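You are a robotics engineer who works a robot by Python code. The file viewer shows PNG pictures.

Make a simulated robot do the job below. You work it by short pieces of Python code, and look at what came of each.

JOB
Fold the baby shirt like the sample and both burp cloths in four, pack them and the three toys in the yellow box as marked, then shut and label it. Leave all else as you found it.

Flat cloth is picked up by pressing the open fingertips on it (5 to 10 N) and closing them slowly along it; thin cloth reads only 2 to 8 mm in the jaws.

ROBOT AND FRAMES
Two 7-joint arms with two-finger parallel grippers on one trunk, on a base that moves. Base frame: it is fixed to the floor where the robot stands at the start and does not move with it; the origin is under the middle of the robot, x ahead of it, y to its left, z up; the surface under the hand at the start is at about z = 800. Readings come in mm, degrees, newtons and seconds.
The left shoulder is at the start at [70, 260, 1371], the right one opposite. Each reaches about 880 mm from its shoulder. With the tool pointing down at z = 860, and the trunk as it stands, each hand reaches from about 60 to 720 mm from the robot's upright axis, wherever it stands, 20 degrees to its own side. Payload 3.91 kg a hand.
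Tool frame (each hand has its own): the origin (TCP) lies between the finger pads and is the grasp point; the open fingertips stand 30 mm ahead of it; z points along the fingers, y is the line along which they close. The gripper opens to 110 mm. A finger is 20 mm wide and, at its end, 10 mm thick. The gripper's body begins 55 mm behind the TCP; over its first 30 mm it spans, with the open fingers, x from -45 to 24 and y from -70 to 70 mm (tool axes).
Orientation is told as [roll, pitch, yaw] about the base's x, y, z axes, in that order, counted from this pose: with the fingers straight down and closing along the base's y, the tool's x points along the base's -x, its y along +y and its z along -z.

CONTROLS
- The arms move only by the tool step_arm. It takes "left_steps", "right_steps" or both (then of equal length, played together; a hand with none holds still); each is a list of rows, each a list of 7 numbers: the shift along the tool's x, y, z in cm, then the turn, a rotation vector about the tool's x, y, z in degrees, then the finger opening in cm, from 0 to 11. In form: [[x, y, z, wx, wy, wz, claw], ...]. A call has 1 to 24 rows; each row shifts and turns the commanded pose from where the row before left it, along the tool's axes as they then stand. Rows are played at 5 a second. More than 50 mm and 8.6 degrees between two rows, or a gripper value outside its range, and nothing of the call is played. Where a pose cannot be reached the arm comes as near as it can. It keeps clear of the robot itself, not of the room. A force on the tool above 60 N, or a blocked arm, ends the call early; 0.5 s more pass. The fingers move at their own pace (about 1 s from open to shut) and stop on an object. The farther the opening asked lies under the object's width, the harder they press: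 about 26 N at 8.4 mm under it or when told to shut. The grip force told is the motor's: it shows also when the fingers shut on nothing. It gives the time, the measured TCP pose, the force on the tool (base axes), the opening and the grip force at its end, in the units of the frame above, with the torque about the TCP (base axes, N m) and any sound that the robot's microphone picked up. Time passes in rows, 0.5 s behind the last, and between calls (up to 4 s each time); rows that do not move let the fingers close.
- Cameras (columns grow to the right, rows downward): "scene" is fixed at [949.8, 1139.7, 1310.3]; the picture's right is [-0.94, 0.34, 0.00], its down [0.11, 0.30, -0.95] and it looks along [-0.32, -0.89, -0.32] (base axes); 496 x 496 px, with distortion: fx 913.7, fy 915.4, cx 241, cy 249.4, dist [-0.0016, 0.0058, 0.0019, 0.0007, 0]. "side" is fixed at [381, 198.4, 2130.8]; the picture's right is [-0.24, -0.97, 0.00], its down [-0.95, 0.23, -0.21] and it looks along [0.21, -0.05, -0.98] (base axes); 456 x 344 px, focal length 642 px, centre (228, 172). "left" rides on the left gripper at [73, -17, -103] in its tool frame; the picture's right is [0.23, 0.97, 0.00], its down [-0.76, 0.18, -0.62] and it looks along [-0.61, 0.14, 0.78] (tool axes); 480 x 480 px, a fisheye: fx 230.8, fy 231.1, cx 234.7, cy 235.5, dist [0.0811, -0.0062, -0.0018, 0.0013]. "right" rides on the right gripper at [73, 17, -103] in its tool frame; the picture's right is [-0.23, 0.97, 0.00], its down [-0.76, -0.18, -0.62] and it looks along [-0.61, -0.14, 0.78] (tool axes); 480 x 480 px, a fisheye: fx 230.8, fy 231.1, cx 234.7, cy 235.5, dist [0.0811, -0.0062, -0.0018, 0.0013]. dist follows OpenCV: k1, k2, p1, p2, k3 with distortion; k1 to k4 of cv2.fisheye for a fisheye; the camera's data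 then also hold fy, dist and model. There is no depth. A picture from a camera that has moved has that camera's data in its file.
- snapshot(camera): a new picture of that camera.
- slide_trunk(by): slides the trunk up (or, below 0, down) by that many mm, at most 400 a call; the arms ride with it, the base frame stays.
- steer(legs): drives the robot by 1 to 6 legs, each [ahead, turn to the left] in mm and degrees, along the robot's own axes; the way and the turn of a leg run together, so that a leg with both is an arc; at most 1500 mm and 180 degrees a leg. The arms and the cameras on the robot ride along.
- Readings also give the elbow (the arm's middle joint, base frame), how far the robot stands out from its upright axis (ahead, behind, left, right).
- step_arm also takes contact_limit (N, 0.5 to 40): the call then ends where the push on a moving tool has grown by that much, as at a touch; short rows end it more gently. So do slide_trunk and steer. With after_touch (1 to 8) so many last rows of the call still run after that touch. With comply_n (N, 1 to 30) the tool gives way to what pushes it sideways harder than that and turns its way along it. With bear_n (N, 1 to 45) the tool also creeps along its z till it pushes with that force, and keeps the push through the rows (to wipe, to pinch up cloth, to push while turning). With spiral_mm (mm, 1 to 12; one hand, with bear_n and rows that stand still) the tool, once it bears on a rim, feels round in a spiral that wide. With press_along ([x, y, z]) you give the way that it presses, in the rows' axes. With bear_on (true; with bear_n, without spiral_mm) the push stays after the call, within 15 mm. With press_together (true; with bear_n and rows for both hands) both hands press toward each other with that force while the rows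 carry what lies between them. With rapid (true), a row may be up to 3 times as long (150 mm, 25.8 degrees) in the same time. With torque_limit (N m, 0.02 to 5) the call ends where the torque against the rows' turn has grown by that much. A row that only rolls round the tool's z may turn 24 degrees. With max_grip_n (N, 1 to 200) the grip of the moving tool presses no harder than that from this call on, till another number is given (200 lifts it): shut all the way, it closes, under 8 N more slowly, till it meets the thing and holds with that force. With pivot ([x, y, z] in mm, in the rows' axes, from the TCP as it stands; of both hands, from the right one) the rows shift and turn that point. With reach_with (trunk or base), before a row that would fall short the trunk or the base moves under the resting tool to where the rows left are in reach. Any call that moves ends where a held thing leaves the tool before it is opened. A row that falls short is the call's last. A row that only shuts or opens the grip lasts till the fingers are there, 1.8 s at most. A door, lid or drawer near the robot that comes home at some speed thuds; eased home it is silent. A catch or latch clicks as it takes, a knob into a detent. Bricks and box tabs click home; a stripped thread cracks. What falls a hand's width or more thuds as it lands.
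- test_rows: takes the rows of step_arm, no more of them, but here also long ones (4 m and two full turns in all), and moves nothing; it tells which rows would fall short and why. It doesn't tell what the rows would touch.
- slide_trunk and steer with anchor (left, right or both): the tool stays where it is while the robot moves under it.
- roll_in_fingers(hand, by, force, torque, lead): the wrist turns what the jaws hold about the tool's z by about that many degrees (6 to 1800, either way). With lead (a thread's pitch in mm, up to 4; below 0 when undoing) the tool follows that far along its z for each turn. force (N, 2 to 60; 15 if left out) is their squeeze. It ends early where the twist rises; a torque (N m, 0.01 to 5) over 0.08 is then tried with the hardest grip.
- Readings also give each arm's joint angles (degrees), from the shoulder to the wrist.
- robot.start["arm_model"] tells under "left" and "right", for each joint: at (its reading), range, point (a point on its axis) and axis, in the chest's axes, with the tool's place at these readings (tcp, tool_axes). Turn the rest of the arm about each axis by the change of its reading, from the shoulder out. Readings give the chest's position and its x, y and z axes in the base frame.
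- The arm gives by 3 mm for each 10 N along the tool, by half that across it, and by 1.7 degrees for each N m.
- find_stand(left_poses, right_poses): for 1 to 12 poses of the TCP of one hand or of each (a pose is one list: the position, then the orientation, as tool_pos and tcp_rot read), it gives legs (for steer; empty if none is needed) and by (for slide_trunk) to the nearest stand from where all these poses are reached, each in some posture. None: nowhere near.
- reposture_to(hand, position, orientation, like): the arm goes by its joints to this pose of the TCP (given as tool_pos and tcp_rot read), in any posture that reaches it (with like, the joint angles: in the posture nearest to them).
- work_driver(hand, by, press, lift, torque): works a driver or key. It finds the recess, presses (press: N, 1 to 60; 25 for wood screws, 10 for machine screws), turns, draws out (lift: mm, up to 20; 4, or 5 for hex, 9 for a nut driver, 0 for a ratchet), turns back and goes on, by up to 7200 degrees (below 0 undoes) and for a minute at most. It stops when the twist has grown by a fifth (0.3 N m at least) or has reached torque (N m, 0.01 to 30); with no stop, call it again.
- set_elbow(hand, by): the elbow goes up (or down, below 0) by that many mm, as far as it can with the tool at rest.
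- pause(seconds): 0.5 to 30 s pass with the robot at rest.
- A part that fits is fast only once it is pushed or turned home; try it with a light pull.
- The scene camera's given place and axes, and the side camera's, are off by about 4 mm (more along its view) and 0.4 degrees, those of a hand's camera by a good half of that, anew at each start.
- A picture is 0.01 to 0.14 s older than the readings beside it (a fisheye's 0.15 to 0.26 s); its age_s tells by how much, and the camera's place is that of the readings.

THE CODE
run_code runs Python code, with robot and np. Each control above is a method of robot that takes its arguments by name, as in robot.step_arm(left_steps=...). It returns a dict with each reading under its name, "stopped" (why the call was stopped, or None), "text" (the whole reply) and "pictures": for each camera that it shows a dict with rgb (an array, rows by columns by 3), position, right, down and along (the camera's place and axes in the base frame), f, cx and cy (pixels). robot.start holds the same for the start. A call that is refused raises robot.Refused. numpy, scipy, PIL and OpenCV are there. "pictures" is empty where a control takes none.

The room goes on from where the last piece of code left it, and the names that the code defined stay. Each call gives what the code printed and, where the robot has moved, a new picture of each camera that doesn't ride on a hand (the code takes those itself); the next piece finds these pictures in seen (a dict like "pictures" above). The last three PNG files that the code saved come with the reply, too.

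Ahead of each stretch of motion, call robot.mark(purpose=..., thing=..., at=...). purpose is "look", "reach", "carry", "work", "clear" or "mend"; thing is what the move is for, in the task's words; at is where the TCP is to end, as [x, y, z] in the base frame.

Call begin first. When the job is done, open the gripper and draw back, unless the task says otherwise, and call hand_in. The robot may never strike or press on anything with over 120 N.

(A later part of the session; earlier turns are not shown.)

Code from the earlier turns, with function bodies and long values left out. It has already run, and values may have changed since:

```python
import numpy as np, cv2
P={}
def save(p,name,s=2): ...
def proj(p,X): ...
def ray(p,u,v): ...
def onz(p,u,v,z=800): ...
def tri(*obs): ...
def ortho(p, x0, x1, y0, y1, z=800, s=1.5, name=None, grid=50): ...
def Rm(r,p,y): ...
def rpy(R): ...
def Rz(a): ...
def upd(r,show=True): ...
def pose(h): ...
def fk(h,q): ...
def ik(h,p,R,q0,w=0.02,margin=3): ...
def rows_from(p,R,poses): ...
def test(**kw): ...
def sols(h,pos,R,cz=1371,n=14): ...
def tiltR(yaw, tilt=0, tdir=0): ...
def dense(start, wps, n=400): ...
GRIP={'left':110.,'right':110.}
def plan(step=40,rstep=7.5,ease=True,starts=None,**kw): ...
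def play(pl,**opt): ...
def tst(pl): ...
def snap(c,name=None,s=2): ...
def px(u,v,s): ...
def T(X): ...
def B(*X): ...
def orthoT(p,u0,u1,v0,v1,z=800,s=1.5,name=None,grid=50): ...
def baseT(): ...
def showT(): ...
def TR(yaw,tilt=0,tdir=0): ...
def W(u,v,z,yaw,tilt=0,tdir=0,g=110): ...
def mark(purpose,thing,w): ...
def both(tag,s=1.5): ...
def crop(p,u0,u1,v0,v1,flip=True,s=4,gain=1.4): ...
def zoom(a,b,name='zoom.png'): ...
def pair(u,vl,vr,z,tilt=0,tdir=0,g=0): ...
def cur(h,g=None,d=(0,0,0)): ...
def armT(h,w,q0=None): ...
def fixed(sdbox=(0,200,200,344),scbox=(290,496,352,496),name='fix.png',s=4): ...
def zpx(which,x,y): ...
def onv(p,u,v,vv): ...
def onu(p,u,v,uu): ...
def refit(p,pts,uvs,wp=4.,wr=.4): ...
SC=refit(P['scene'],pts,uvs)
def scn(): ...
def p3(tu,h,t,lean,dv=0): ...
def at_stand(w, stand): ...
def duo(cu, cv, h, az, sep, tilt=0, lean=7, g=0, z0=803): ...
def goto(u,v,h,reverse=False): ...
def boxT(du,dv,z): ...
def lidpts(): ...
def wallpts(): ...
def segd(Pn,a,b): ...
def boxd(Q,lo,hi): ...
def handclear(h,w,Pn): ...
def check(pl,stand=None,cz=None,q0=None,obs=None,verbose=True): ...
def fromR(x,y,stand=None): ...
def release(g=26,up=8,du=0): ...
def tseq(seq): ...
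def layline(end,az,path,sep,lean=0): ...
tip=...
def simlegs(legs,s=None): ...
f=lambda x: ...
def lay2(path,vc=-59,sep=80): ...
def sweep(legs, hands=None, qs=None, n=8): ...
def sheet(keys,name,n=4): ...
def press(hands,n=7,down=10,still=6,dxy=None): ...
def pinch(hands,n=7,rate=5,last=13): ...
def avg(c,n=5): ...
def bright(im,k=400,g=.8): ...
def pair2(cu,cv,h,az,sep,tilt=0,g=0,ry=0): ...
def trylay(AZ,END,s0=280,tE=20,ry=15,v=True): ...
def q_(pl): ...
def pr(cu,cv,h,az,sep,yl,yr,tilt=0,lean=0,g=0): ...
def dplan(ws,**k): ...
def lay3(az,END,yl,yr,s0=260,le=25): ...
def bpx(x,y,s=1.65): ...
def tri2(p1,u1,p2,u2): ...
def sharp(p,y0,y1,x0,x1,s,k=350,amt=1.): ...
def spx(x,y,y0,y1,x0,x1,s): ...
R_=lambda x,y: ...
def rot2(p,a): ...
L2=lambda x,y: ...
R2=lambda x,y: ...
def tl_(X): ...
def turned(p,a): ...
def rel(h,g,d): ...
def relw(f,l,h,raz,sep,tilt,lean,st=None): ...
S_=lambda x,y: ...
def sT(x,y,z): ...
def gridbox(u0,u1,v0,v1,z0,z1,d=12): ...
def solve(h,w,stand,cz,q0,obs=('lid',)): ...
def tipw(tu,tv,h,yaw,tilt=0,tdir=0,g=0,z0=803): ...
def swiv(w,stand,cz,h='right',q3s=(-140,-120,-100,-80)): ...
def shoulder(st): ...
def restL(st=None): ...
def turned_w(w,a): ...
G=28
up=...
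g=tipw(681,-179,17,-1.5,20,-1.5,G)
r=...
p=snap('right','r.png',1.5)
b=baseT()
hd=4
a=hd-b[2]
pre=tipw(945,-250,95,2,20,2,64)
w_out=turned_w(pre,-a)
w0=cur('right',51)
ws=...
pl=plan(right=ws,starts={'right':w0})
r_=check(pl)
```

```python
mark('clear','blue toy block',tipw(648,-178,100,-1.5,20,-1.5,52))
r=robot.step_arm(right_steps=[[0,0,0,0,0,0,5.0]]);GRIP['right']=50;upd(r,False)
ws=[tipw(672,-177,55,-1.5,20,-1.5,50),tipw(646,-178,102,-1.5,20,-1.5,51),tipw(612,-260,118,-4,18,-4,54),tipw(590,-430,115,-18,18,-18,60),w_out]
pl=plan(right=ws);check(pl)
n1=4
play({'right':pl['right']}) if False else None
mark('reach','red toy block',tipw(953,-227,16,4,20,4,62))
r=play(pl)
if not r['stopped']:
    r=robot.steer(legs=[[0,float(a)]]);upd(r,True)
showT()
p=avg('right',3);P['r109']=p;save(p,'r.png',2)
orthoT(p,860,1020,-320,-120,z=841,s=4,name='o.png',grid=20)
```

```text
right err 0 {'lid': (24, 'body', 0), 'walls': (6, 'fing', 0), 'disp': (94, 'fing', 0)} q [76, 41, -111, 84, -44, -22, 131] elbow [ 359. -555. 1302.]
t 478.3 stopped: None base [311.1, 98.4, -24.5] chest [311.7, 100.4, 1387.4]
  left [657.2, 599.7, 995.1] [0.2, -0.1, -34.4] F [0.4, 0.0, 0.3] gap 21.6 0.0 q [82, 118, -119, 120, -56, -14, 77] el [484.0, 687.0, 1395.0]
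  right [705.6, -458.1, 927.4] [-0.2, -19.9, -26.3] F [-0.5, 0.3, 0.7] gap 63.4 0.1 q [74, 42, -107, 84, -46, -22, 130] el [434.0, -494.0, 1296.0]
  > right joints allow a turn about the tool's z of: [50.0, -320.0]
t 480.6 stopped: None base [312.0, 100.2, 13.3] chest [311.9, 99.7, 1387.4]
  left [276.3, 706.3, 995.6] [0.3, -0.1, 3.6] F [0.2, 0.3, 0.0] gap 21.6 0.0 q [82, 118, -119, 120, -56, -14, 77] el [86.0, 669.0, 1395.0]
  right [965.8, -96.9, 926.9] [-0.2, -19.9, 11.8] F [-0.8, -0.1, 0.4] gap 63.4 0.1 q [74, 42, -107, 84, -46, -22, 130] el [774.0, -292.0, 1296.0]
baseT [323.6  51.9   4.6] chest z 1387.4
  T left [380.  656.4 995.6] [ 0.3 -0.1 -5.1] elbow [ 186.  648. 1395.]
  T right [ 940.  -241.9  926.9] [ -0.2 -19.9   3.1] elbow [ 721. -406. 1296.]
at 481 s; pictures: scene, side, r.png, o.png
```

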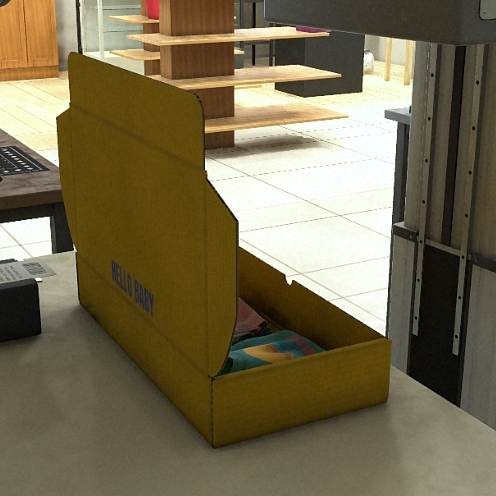

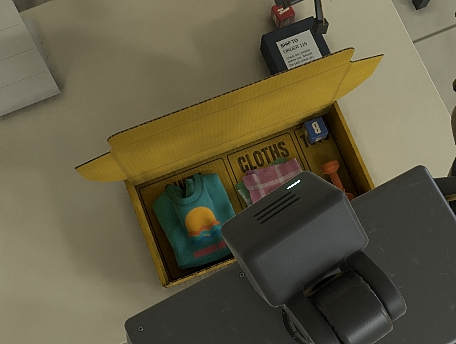

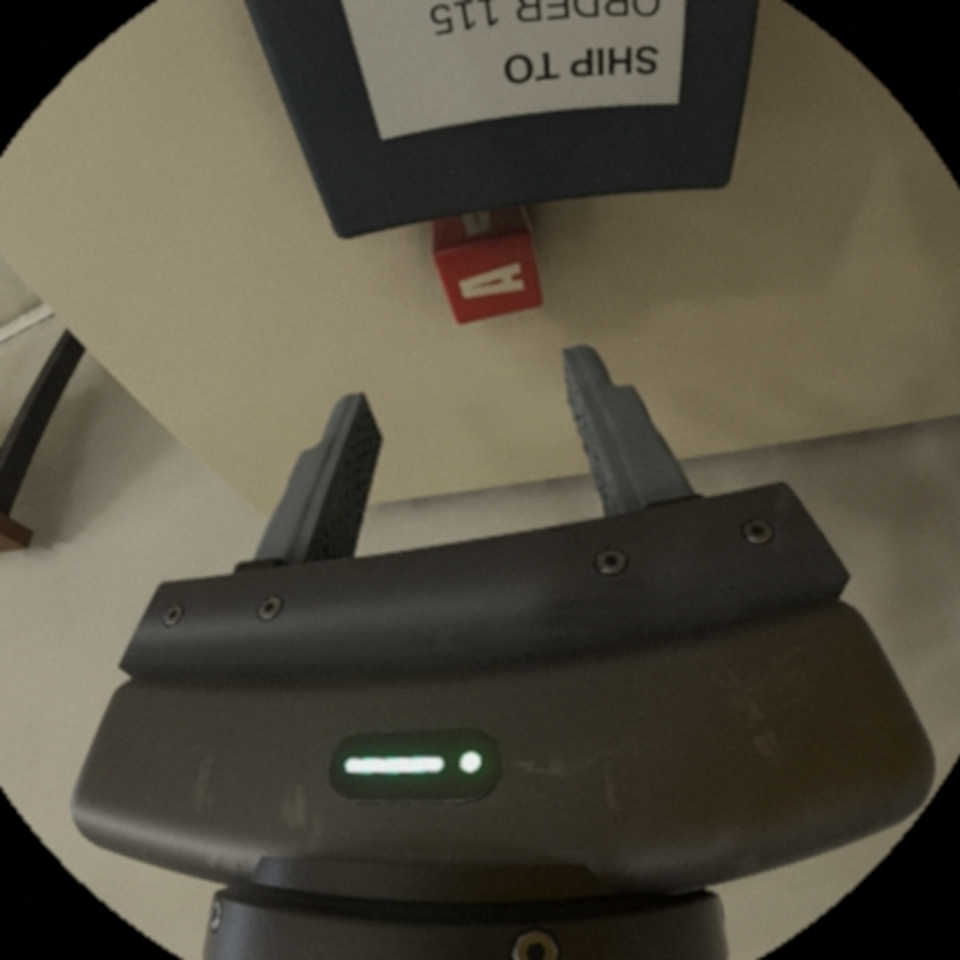

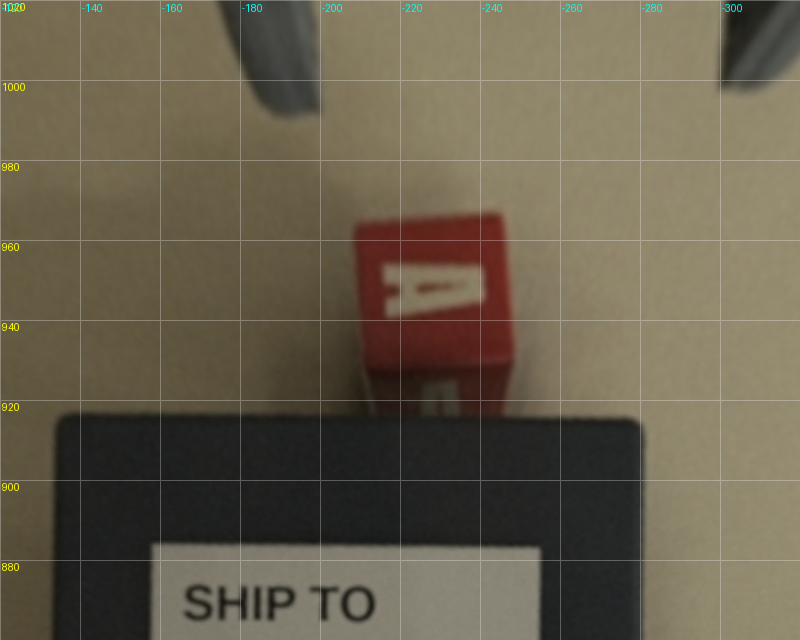

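```python
g=tipw(950.5,-228,16,4,20,4,62)
pl=plan(step=30,right=[tipw(948,-230,55,4,20,4,63),g]);check(pl)
mark('reach','red toy block',g)
r=play(pl)
if not r['stopped']:
    r=robot.step_arm(right_steps=[[0,0,0,0,0,0,2.8]],max_grip_n=20);GRIP['right']=28;upd(r,True)
print(tip('right'))
p=snap('right','r.png',1.5)
b=baseT();a=-34-b[2];st=np.array([b[0],b[1],-34])
up=[tipw(951,-229,55,4,20,4,G),tipw(945,-245,115,3,20,3,G)]
w0=turned_w(up[-1],a);print(T(w0[0]).round())
ws=[tipw(585,-420,122,-18,18,-18,G),tipw(590,-290,125,-5,18,-5,G),tipw(612,-190,118,-1.5,20,-1.5,G),tipw(630,-178,75,-1.5,20,-1.5,G),tipw(637,-178,22,-1.5,20,-1.5,G)]
pl2=plan(right=ws,starts={'right':w0});pl1=plan(right=up);q1=check(pl1);check(pl2,stand=st,q0=q1)
sweep([[0,a]],hands={'right':up[-1]},qs={'right':q1['right']},n=16)
print(q_({'right':pl1['right']+[at_stand(w,st) for w in pl2['right']]}))
```

```text
right err 0 {'lid': (68, 'fore', 3), 'walls': (93, 'cam', 3), 'disp': (13, 'fing', 3)} q [66, 35, -110, 71, -35, -20, 123] elbow [ 722. -371. 1244.]
t 481.8 stopped: None base [312.0, 100.2, 13.3] chest [311.6, 100.4, 1388.0]
  left [276.4, 706.8, 995.2] [0.2, -0.1, 3.6] F [0.2, 0.3, -0.2] gap 21.6 0.1 q [82, 118, -119, 120, -56, -14, 77] el [87.0, 670.0, 1395.0]
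  right [964.0, -83.7, 847.2] [0.2, -20.1, 12.6] F [-0.5, -0.4, 0.5] gap 63.4 0.1 q [66, 35, -110, 72, -35, -20, 123] el [770.0, -258.0, 1245.0]
  > right joints allow a turn about the tool's z of: [240.0, -320.0]
t 483.7 stopped: None base [312.0, 100.2, 13.3] chest [311.4, 100.3, 1388.0]
  left [276.3, 706.7, 995.3] [0.3, -0.1, 3.6] F [0.4, 0.4, -0.1] gap 21.6 0.1 q [82, 118, -119, 120, -56, -14, 77] el [86.0, 670.0, 1395.0]
  right [964.1, -83.4, 847.3] [0.1, -20.1, 12.7] F [-0.6, 0.0, 1.0] gap 39.4 18.1 q [66, 35, -109, 71, -35, -20, 123] el [770.0, -257.0, 1245.0]
  > right joints allow a turn about the tool's z of: [240.0, -320.0]
[ 950.67281247 -227.4995411   819.12721535]
[ 616. -562.  946.]
right err 0 {'lid': (73, 'fore', 0), 'walls': (102, 'cam', 0), 'disp': (21, 'fing', 0)} q [76, 43, -107, 88, -48, -23, 131] elbow [ 717. -417. 1307.]
right err 0 {'lid': (63, 'wrist', 12), 'walls': (12, 'body', 13), 'disp': (135, 'fing', 12)} q [63, 7, -119, 100, -47, -48, 140] elbow [ 500. -404. 1203.]
sweep {'left': (139, 'lid', 'body', [324.0, 52.0, -34.0]), 'right': (26, 'lid', 'cam', [324.0, 52.0, -7.0])}
every row is in reach
at 484 s; pictures: scene, side, r.png
```

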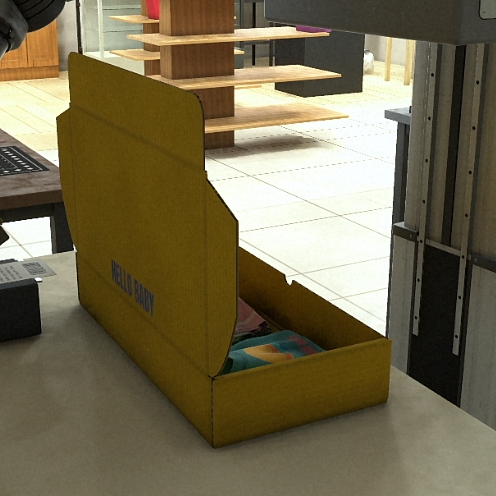

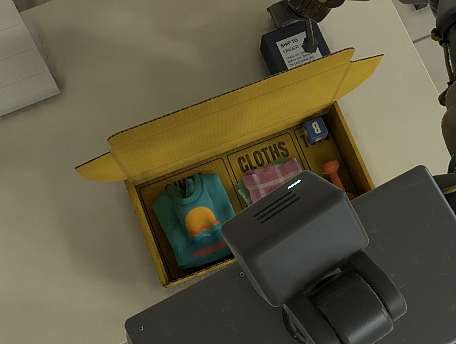

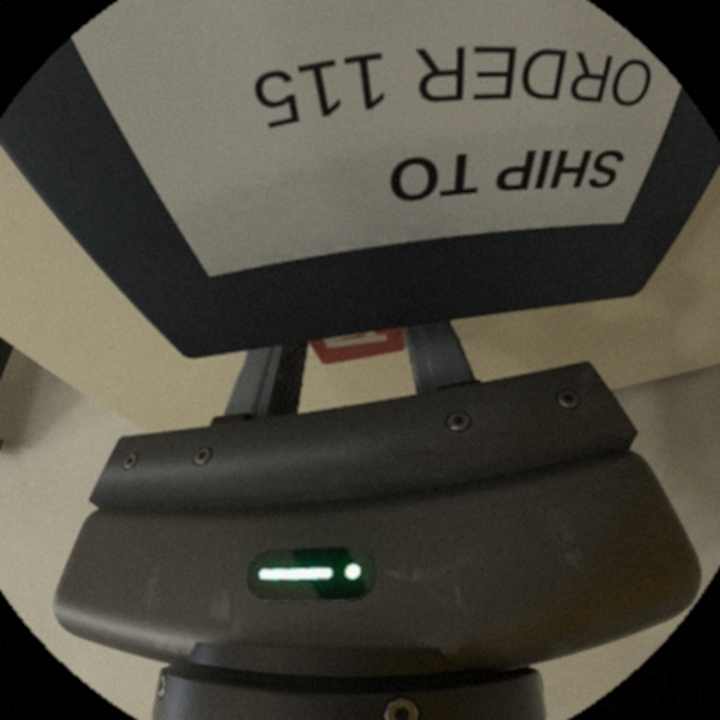

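```python
up=[tipw(952,-228,55,4,20,4,G),tipw(957,-240,115,3,20,3,G)]
mark('carry','red toy block',tipw(637,-179,19,-1.5,20,-1.5,G))
r=play(plan(right=up))
if not r['stopped']:
    r=robot.steer(legs=[[0,float(-34-baseT()[2])]]);upd(r,True)
if not r['stopped']:
    pl=plan(right=[tipw(588,-420,122,-18,18,-18,G),tipw(592,-290,125,-5,18,-5,G),tipw(613,-190,118,-1.5,20,-1.5,G),tipw(628,-178,80,-1.5,20,-1.5,G)])
    t=q_(pl);print(t);check(pl)
    if 'every row' in t: r=play(pl)
showT();print(tip('right'))
p=avg('right',3);P['r110']=p;save(p,'r.png',2)
ps=avg('side',3)
orthoT(p,520,740,-260,-80,z=803.5,s=4,name='o.png',grid=20)
```

```text
t 485.0 stopped: None base [312.0, 100.2, 13.3] chest [311.4, 100.1, 1387.5]
  left [276.3, 706.5, 995.5] [0.3, -0.1, 3.6] F [0.2, 0.3, 0.1] gap 21.6 0.0 q [82, 118, -119, 120, -56, -14, 77] el [86.0, 669.0, 1395.0]
  right [971.6, -94.4, 946.3] [-0.3, -20.1, 11.8] F [-0.8, -0.1, 0.1] gap 39.4 17.6 q [76, 42, -106, 85, -48, -22, 130] el [776.0, -293.0, 1306.0]
  > right joints allow a turn about the tool's z of: [50.0, -320.0]
t 487.3 stopped: None base [313.0, 101.2, -25.1] chest [311.7, 101.0, 1387.5]
  left [660.6, 598.1, 994.5] [0.2, -0.1, -34.8] F [0.6, 0.1, 0.1] gap 21.6 0.0 q [82, 118, -119, 120, -56, -14, 77] el [489.0, 686.0, 1395.0]
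  right [708.6, -461.8, 947.0] [-0.2, -20.1, -26.6] F [-0.6, 0.5, 0.0] gap 39.4 17.7 q [76, 42, -106, 85, -48, -22, 130] el [431.0, -497.0, 1306.0]
every row is in reach
right err 0 {'lid': (65, 'wrist', 11), 'walls': (16, 'fing', 11), 'disp': (143, 'fing', 11)} q [67, 7, -114, 111, -63, -49, 155] elbow [ 513. -412. 1231.]
t 490.2 stopped: None base [313.0, 101.2, -25.1] chest [311.4, 99.6, 1387.4]
  left [660.2, 597.3, 995.3] [0.3, -0.1, -34.8] F [0.5, -0.1, 0.1] gap 21.6 0.0 q [82, 118, -119, 120, -56, -14, 77] el [488.0, 686.0, 1395.0]
  right [637.1, -82.9, 911.1] [0.0, -19.8, 7.4] F [-0.6, -0.2, 0.1] gap 39.4 18.1 q [67, 8, -113, 110, -64, -49, 154] el [568.0, -331.0, 1228.0]
  > right joints allow a turn about the tool's z of: [20.0, -340.0]
baseT [324.7  52.7 -33.8] chest z 1387.4
  T left [743.  490.6 995.3] [  0.3  -0.1 -43.5] elbow [ 586.  604. 1395.]
  T right [ 617.2 -178.3  911.1] [  0.  -19.8  -1.3] elbow [ 511. -413. 1228.]
[ 627.38945526 -178.5449636   882.87357693]
at 490 s; pictures: scene, side, r.png, o.png
```

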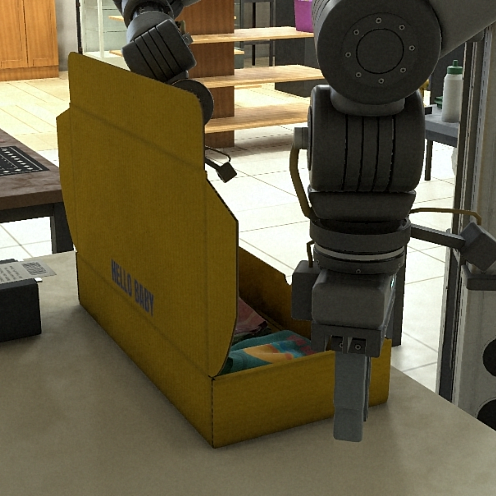

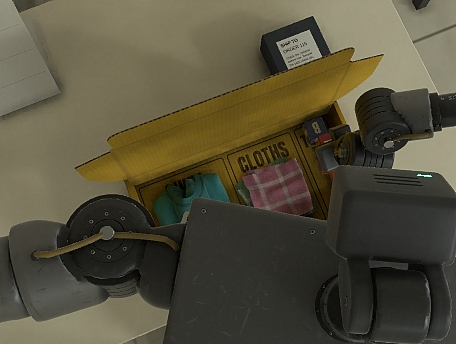

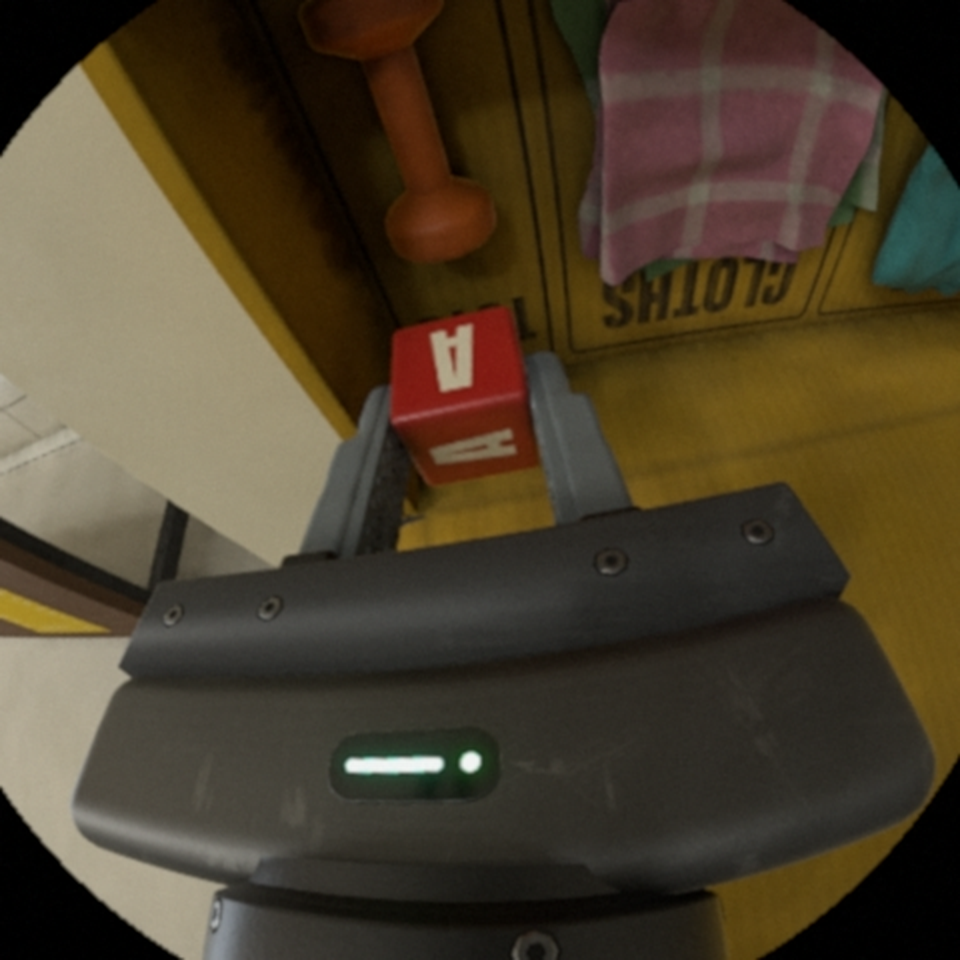

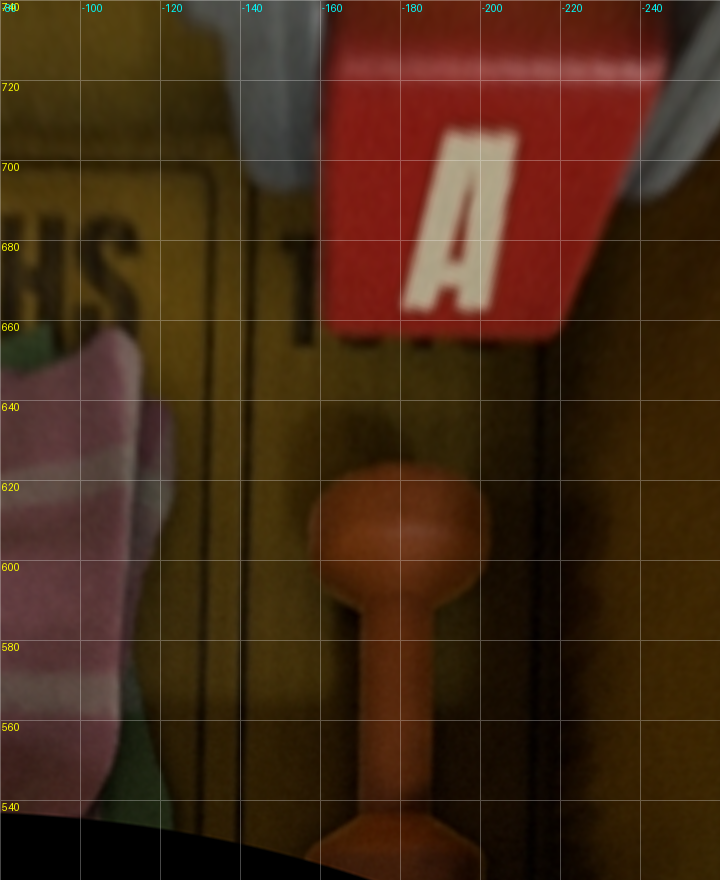

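```python
mark('carry','red toy block',tipw(635.5,-178.5,19,-1.5,20,-1.5,G))
r=play(plan(step=20,right=[tipw(635.5,-178.5,62,-1.5,20,-1.5,G)]))
if not r['stopped']:
    r=play(plan(step=10,ease=False,right=[tipw(635.5,-178.5,15,-1.5,20,-1.5,G)]),contact_limit=2.5)
print(tip('right'))
p=snap('right','r.png',1.5)
```

```text
t 491.4 stopped: None base [313.0, 101.2, -25.0] chest [311.7, 100.3, 1387.4]
  left [660.3, 597.8, 994.9] [0.3, -0.1, -34.7] F [0.4, 0.0, -0.1] gap 21.6 0.1 q [82, 118, -119, 120, -56, -14, 77] el [488.0, 686.0, 1395.0]
  right [645.0, -81.4, 893.0] [0.1, -20.4, 6.8] F [-0.7, 0.0, -0.3] gap 39.4 18.4 q [65, 8, -113, 107, -59, -50, 148] el [560.0, -331.0, 1215.0]
  > right joints allow a turn about the tool's z of: [40.0, -340.0]
t 494.0 stopped: stopped in row 5 (right hand): the force on the tool changed by as much as was asked; the commanded pose now lies on the row's line, as far along as the tool got base [313.0, 101.2, -25.0] chest [311.7, 100.4, 1387.1]
  left [660.5, 597.8, 994.8] [0.2, -0.1, -34.8] F [0.5, 0.1, -0.1] gap 21.6 0.2 q [82, 118, -119, 120, -56, -14, 77] el [488.0, 686.0, 1395.0]
  right [644.4, -82.2, 850.3] [0.3, -19.9, 7.3] F [-0.5, -0.1, 0.8] gap 39.4 18.0 q [61, 9, -116, 100, -48, -49, 137] el [547.0, -330.0, 1193.0]
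  > right joints allow a turn about the tool's z of: [210.0, -330.0]
  > stopped in row 5 (right hand): the force on the tool changed by as much as was asked; the commanded pose now lies on the row's line, as far along as the tool got
[ 634.76385739 -178.81912103  822.09174287]
at 494 s; pictures: scene, side, r.png
```

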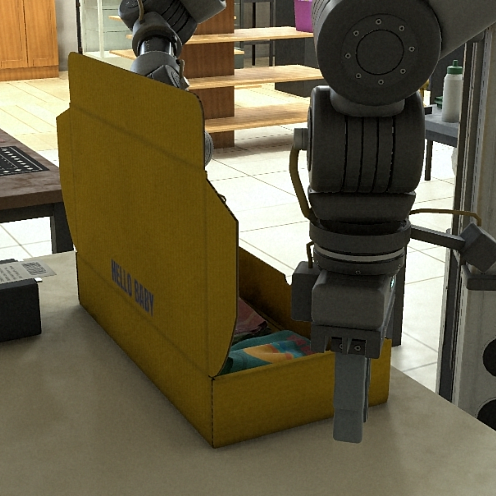

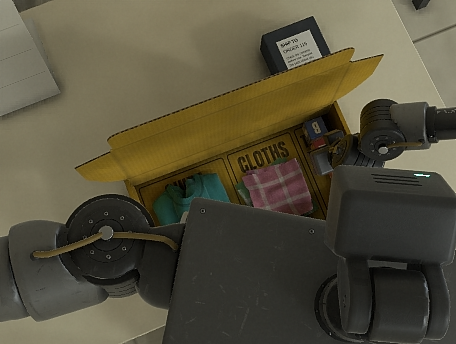

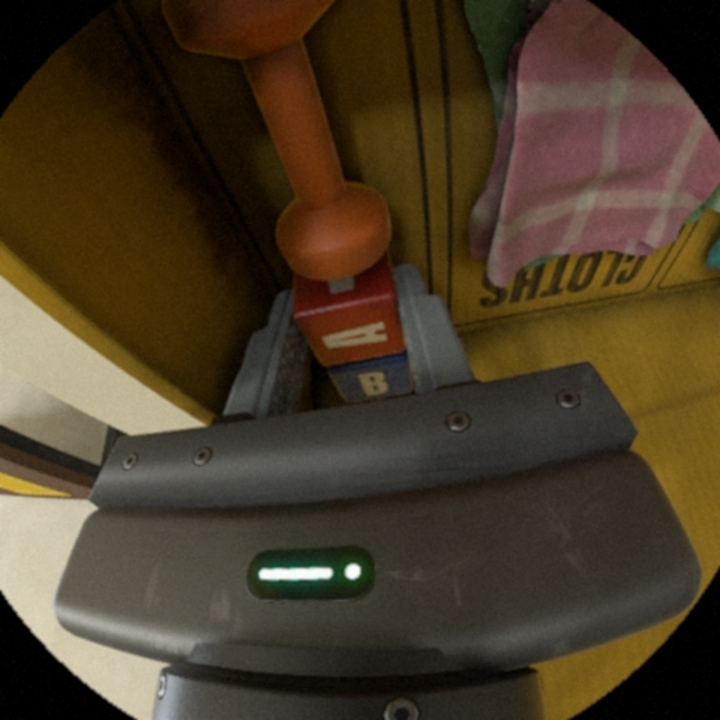

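```python
w=tipw(600,-178,115,-1.5,14,-1.5,50)
mark('clear','red toy block',w)
r=robot.step_arm(right_steps=[[0,0,0,0,0,0,5.0]]);GRIP['right']=50;upd(r,False)
pl=plan(right=[tipw(628,-177,55,-1.5,20,-1.5,50),w]);t=q_(pl);print(t)
if 'every row' in t: r=play(pl)
p=avg('right',4);P['r111']=p;save(p,'r.png',2)
p=avg('left',4);P['l111']=p;save(p,'l.png',2)
p=avg('scene',5);P['sc111']=p;save(p,'sc.png',2)
P['s111']=avg('side',5)
```

```text
every row is in reach
t 495.8 stopped: None base [313.0, 101.2, -25.0] chest [311.5, 100.9, 1387.2]
  left [660.3, 598.3, 994.5] [0.2, -0.1, -34.8] F [0.2, -0.1, -0.1] gap 21.6 0.0 q [82, 118, -119, 120, -56, -14, 77] el [488.0, 686.0, 1395.0]
  right [612.6, -86.5, 947.6] [0.1, -14.1, 7.2] F [-0.7, 0.0, 0.2] gap 50.4 0.1 q [74, 5, -114, 118, -72, -40, 169] el [589.0, -323.0, 1268.0]
  > right joints allow a turn about the tool's z of: [0.0, -350.0]
at 496 s; pictures: scene, side, r.png, l.png, sc.png
```

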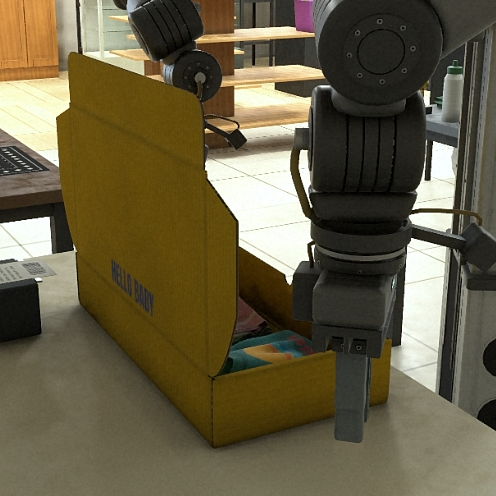

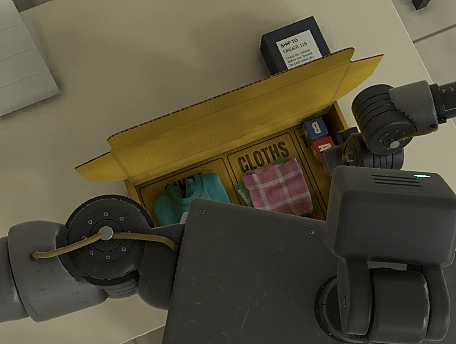

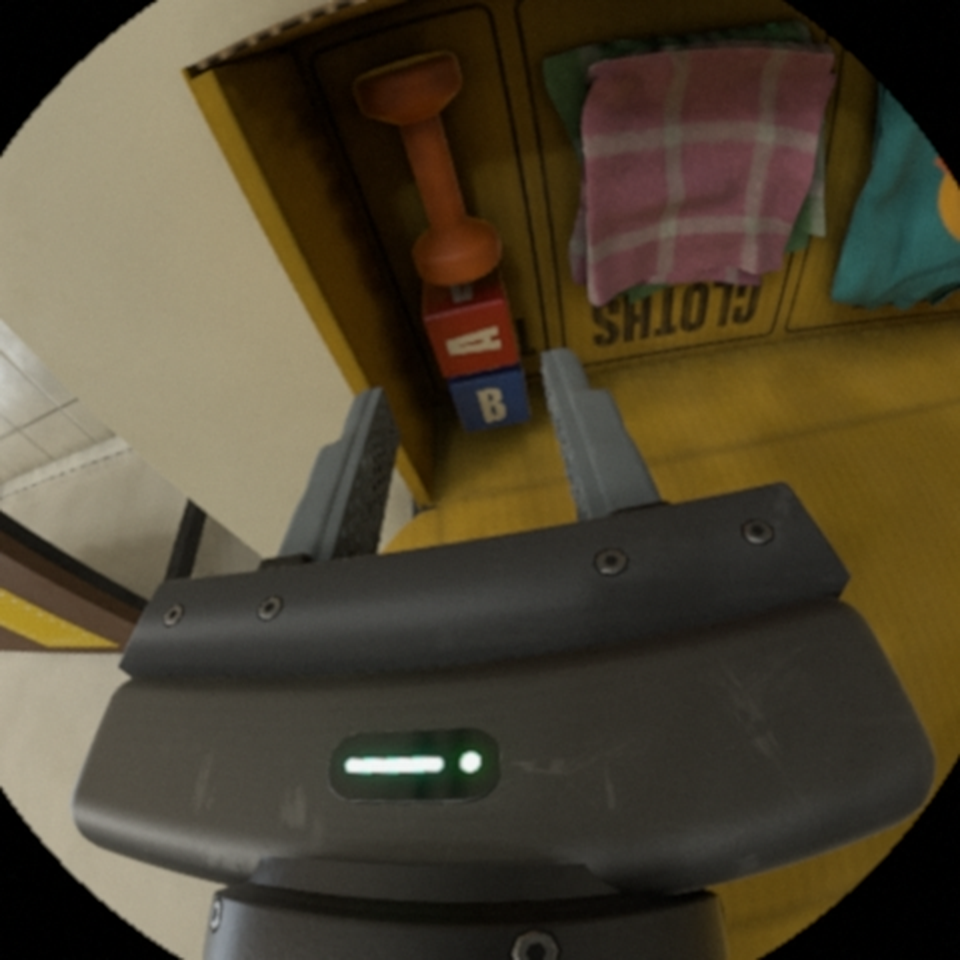

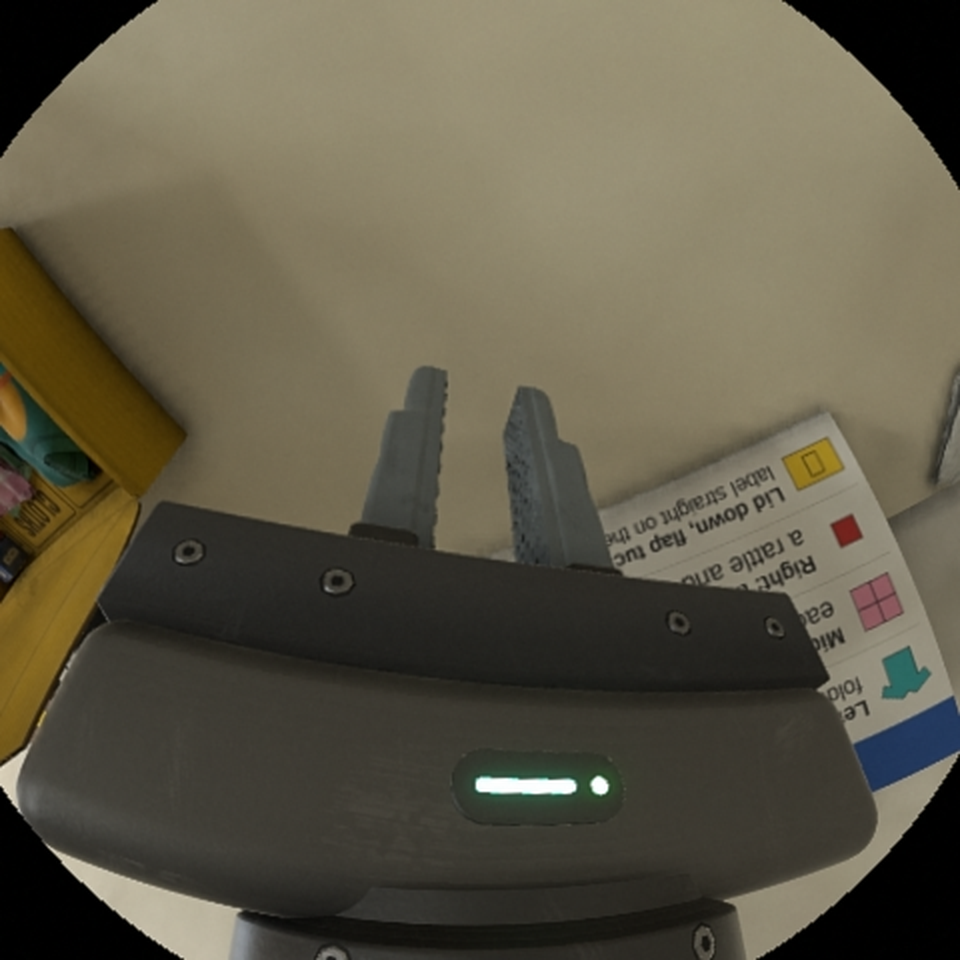

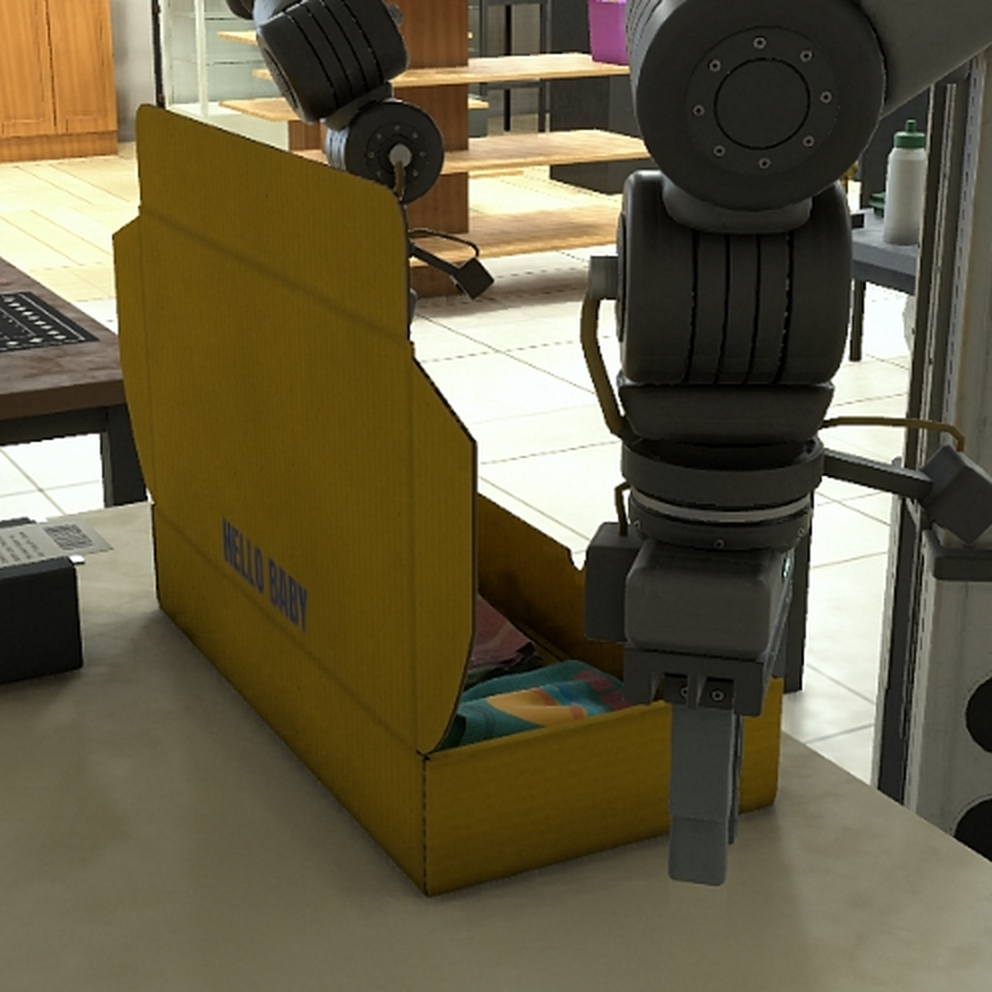

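```python
sc=P['sc111'];sd=P['s111']
from PIL import Image, ImageDraw
def crop(p,x0,x1,y0,y1,s,name,gain=1.0,step=10):
    im=np.clip(p['rgb'][y0:y1,x0:x1].astype(float)*gain,0,255).astype(np.uint8)
    im=Image.fromarray(im).resize(((x1-x0)*s,(y1-y0)*s),Image.BICUBIC);d=ImageDraw.Draw(im)
    for x in range((x0//step+1)*step,x1,step): d.line([((x-x0+.5)*s,0),((x-x0+.5)*s,6)],fill='cyan');d.text(((x-x0+.5)*s-8,7),str(x),fill='cyan')
    for y in range((y0//step+1)*step,y1,step): d.line([(0,(y-y0+.5)*s),(6,(y-y0+.5)*s)],fill='cyan');d.text((8,(y-y0+.5)*s-5),str(y),fill='cyan')
    im.save(name)
crop(sc,40,260,40,400,3,'a.png',1.8,20)
crop(sd,60,180,120,220,8,'b.png',1.5)
crop(sd,300,400,35,135,8,'c.png',1.5)
```

```text
at 496 s; pictures: a.png, b.png, c.png
```

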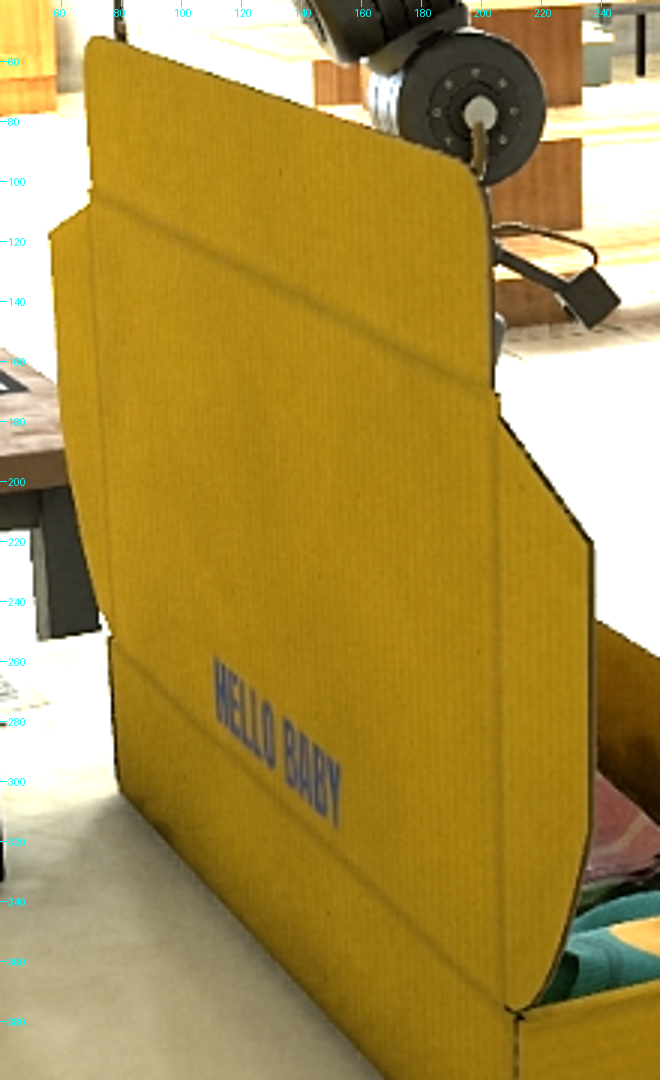

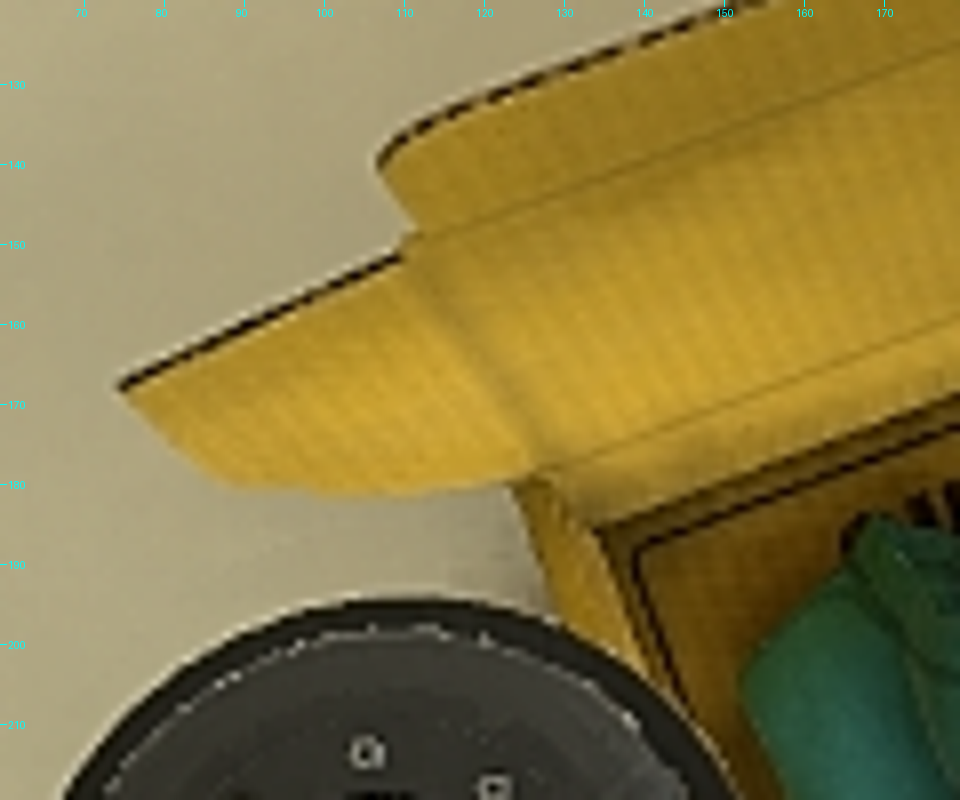

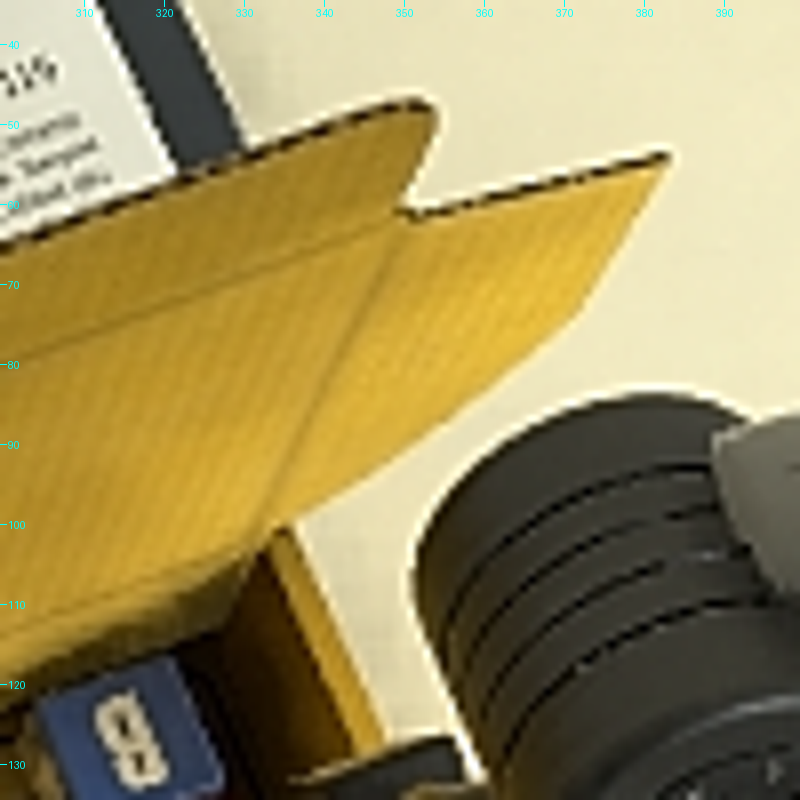

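```python
q=dict(SC);q['rgb']=sc['rgb']
def a_(x,y): return (40+x/3-.5,40+y/3-.5)
def b_(x,y): return (60+x/8-.5,120+y/8-.5)
def c_(x,y): return (300+x/8-.5,35+y/8-.5)
pts={'L outer top':(a_(592,542),b_(118,387)),'L chamfer root':(a_(500,417),b_(402,258)),'L lid corner':(a_(497,393),b_(403,238)),'L outer low':(a_(591,835),b_(224,486)),'L box corner':(a_(517,1015),b_(510,483)),
'R outer top':(a_(49,233),c_(671,155)),'R chamfer root':(a_(91,204),c_(415,218)),'R outer low':(a_(62,420),c_(578,316)),'R box corner':(a_(108,638),c_(293,526))}
for k,(x,y) in pts.items(): print(k,tri2(q,x,sd,y),tri2(sc,x,sd,y))
print({k:np.round(np.array(SC[k])-np.array(sc[k]),4) for k in('position','right','down','along')})
pl_=P['l111'];crop(pl_,0,110,100,400,4,'a.png',1.3)
crop(P['r111'],80,260,20,290,4,'b.png',1.6)
```

```text
L outer top (array([ 727.2,  287.6, 1068.7]), 3.7) (array([ 730.7,  285.3, 1070.1]), 12.4)
L chamfer root (array([ 723.9,  220.3, 1091.9]), 4.3) (array([ 727.6,  218.1, 1093.3]), 13.4)
L lid corner (array([ 724.8,  218.4, 1099.7]), 2.7) (array([ 728.5,  216.2, 1101.1]), 11.8)
L outer low (array([725.6, 286.1, 971.9]), 5.4) (array([729.2, 283.7, 973.3]), 14.3)
L box corner (array([723.7, 231.3, 884.4]), 6.6) (array([727.6, 228.8, 886. ]), 16.3)
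R outer top (array([ 712.3, -285.1, 1067.4]), 1.5) (array([ 718. , -287.4, 1069.8]), 14.6)
R chamfer root (array([ 713. , -218.2, 1091.9]), 0.9) (array([ 718.4, -220.4, 1094.1]), 13.4)
R outer low (array([ 711. , -284.2,  975.2]), 3.1) (array([ 716.8, -286.5,  977.7]), 16.4)
R box corner (array([ 712.5, -227.5,  880. ]), 3.2) (array([ 718.1, -230. ,  882.5]), 16.4)
{'position': array([-2.0621, -0.1029,  0.565 ]), 'right': array([0.0024, 0.0067, 0.0033]), 'down': array([0.0003, 0.0034, 0.0011]), 'along': array([-0.007 ,  0.0037, -0.0033])}
at 496 s; pictures: a.png, b.png
```

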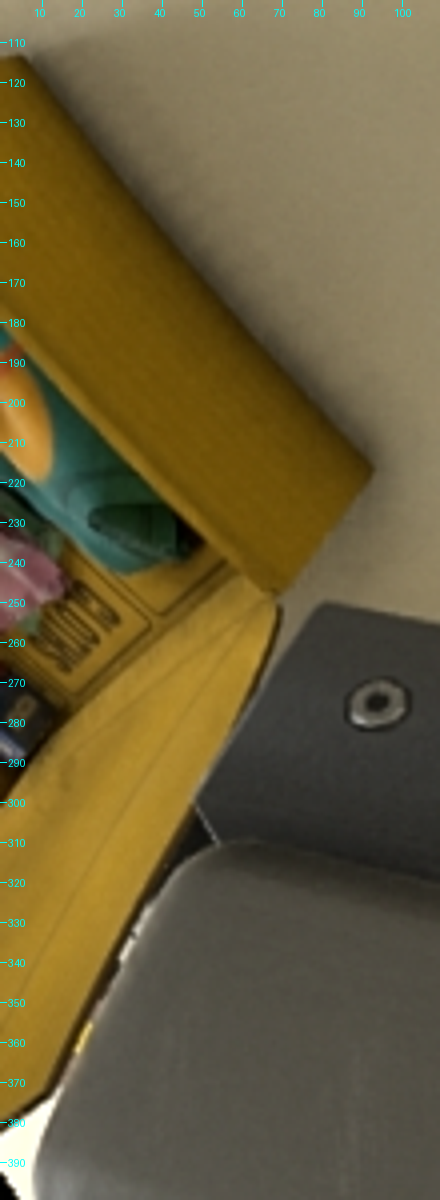

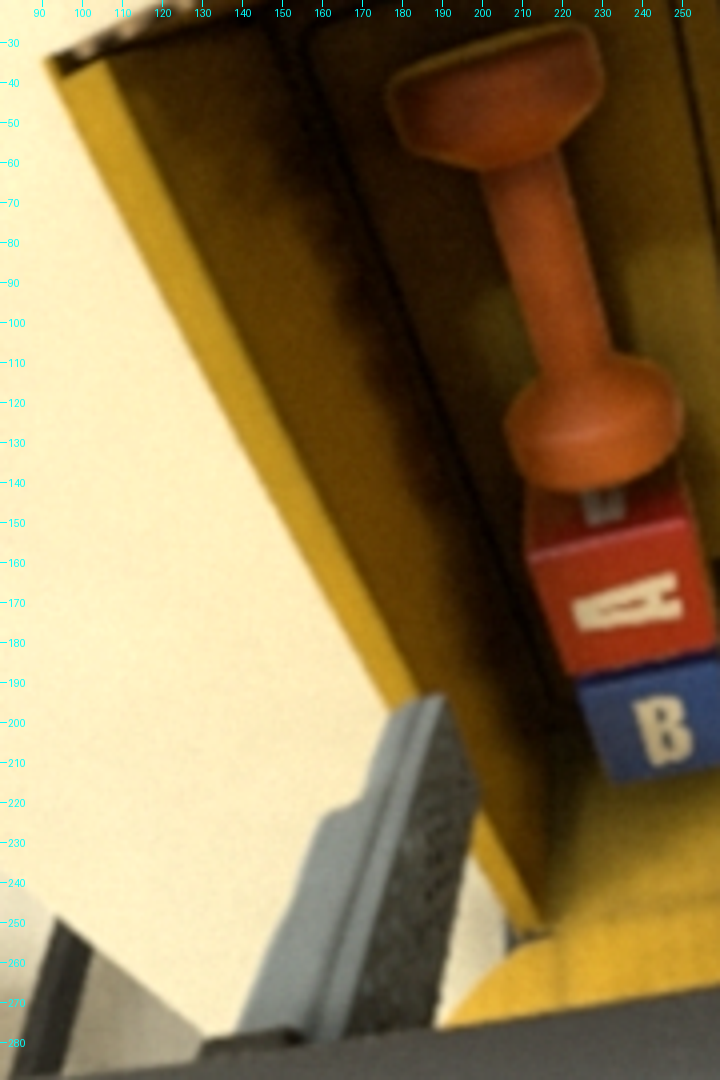

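```python
l=P['l111'];rr=P['r111']
def oz(p,x,y,z):
    d=T(ray(p,x,y));o=T(p['position']);return (o+d*(z-o[2])/d[2]).round(1)
print('L bottom front',oz(l,5.5,113,801),'L bottom rear',oz(l,92.5,216.5,801))
print('L top rear',tri2(l,(69,248.5),sd,b_(510,483)),tri2(l,(69,248.5),q,a_(517,1015)))
print('L flap top',tri2(l,(12,373),sd,b_(118,387)),tri2(l,(12,373),q,a_(592,542)))
for z in (880,883):
    print(z,'R front outer',oz(rr,90.5,34,z),'inner',oz(rr,106,34.5,z),'R rear outer',oz(rr,208.5,252.5,z),'inner',oz(rr,215.5,250.5,z))
r6=P['r106']
print('R front outer tri',tri2(rr,(90.5,34),r6,(156,97)))
print('R rear',tri2(rr,(208.5,252.5),q,a_(108,638)),tri2(rr,(208.5,252.5),sd,c_(293,526)))
orthoT(rr,470,740,-260,-160,z=882,s=4,name='a.png',grid=10)
orthoT(r6,460,560,-260,200,z=882,s=2.5,name='b.png',grid=20)
```

```text
L bottom front [502.4 231.2 801. ] L bottom rear [724.8 222.7 801. ]
L top rear (array([721.9, 232.7, 888.4]), 4.1) (array([724.9, 226.1, 883.6]), 1.1)
L flap top (array([ 726.3,  288.5, 1070.3]), 2.3) (array([ 728.2,  285.9, 1069.6]), 1.6)
880 R front outer [ 480.8 -230.   880. ] inner [ 485.6 -221.6  880. ] R rear outer [ 708.3 -235.5  880. ] inner [ 707.1 -226.5  880. ]
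883 R front outer [ 481.1 -228.6  883. ] inner [ 485.8 -220.4  883. ] R rear outer [ 704.1 -234.   883. ] inner [ 702.8 -225.1  883. ]
R front outer tri (array([ 484.5, -215.6,  911.1]), 0.8)
R rear (array([ 711.3, -236.5,  877.7]), 0.4) (array([ 711. , -232. ,  877.6]), 8.8)
at 496 s; pictures: a.png, b.png
```

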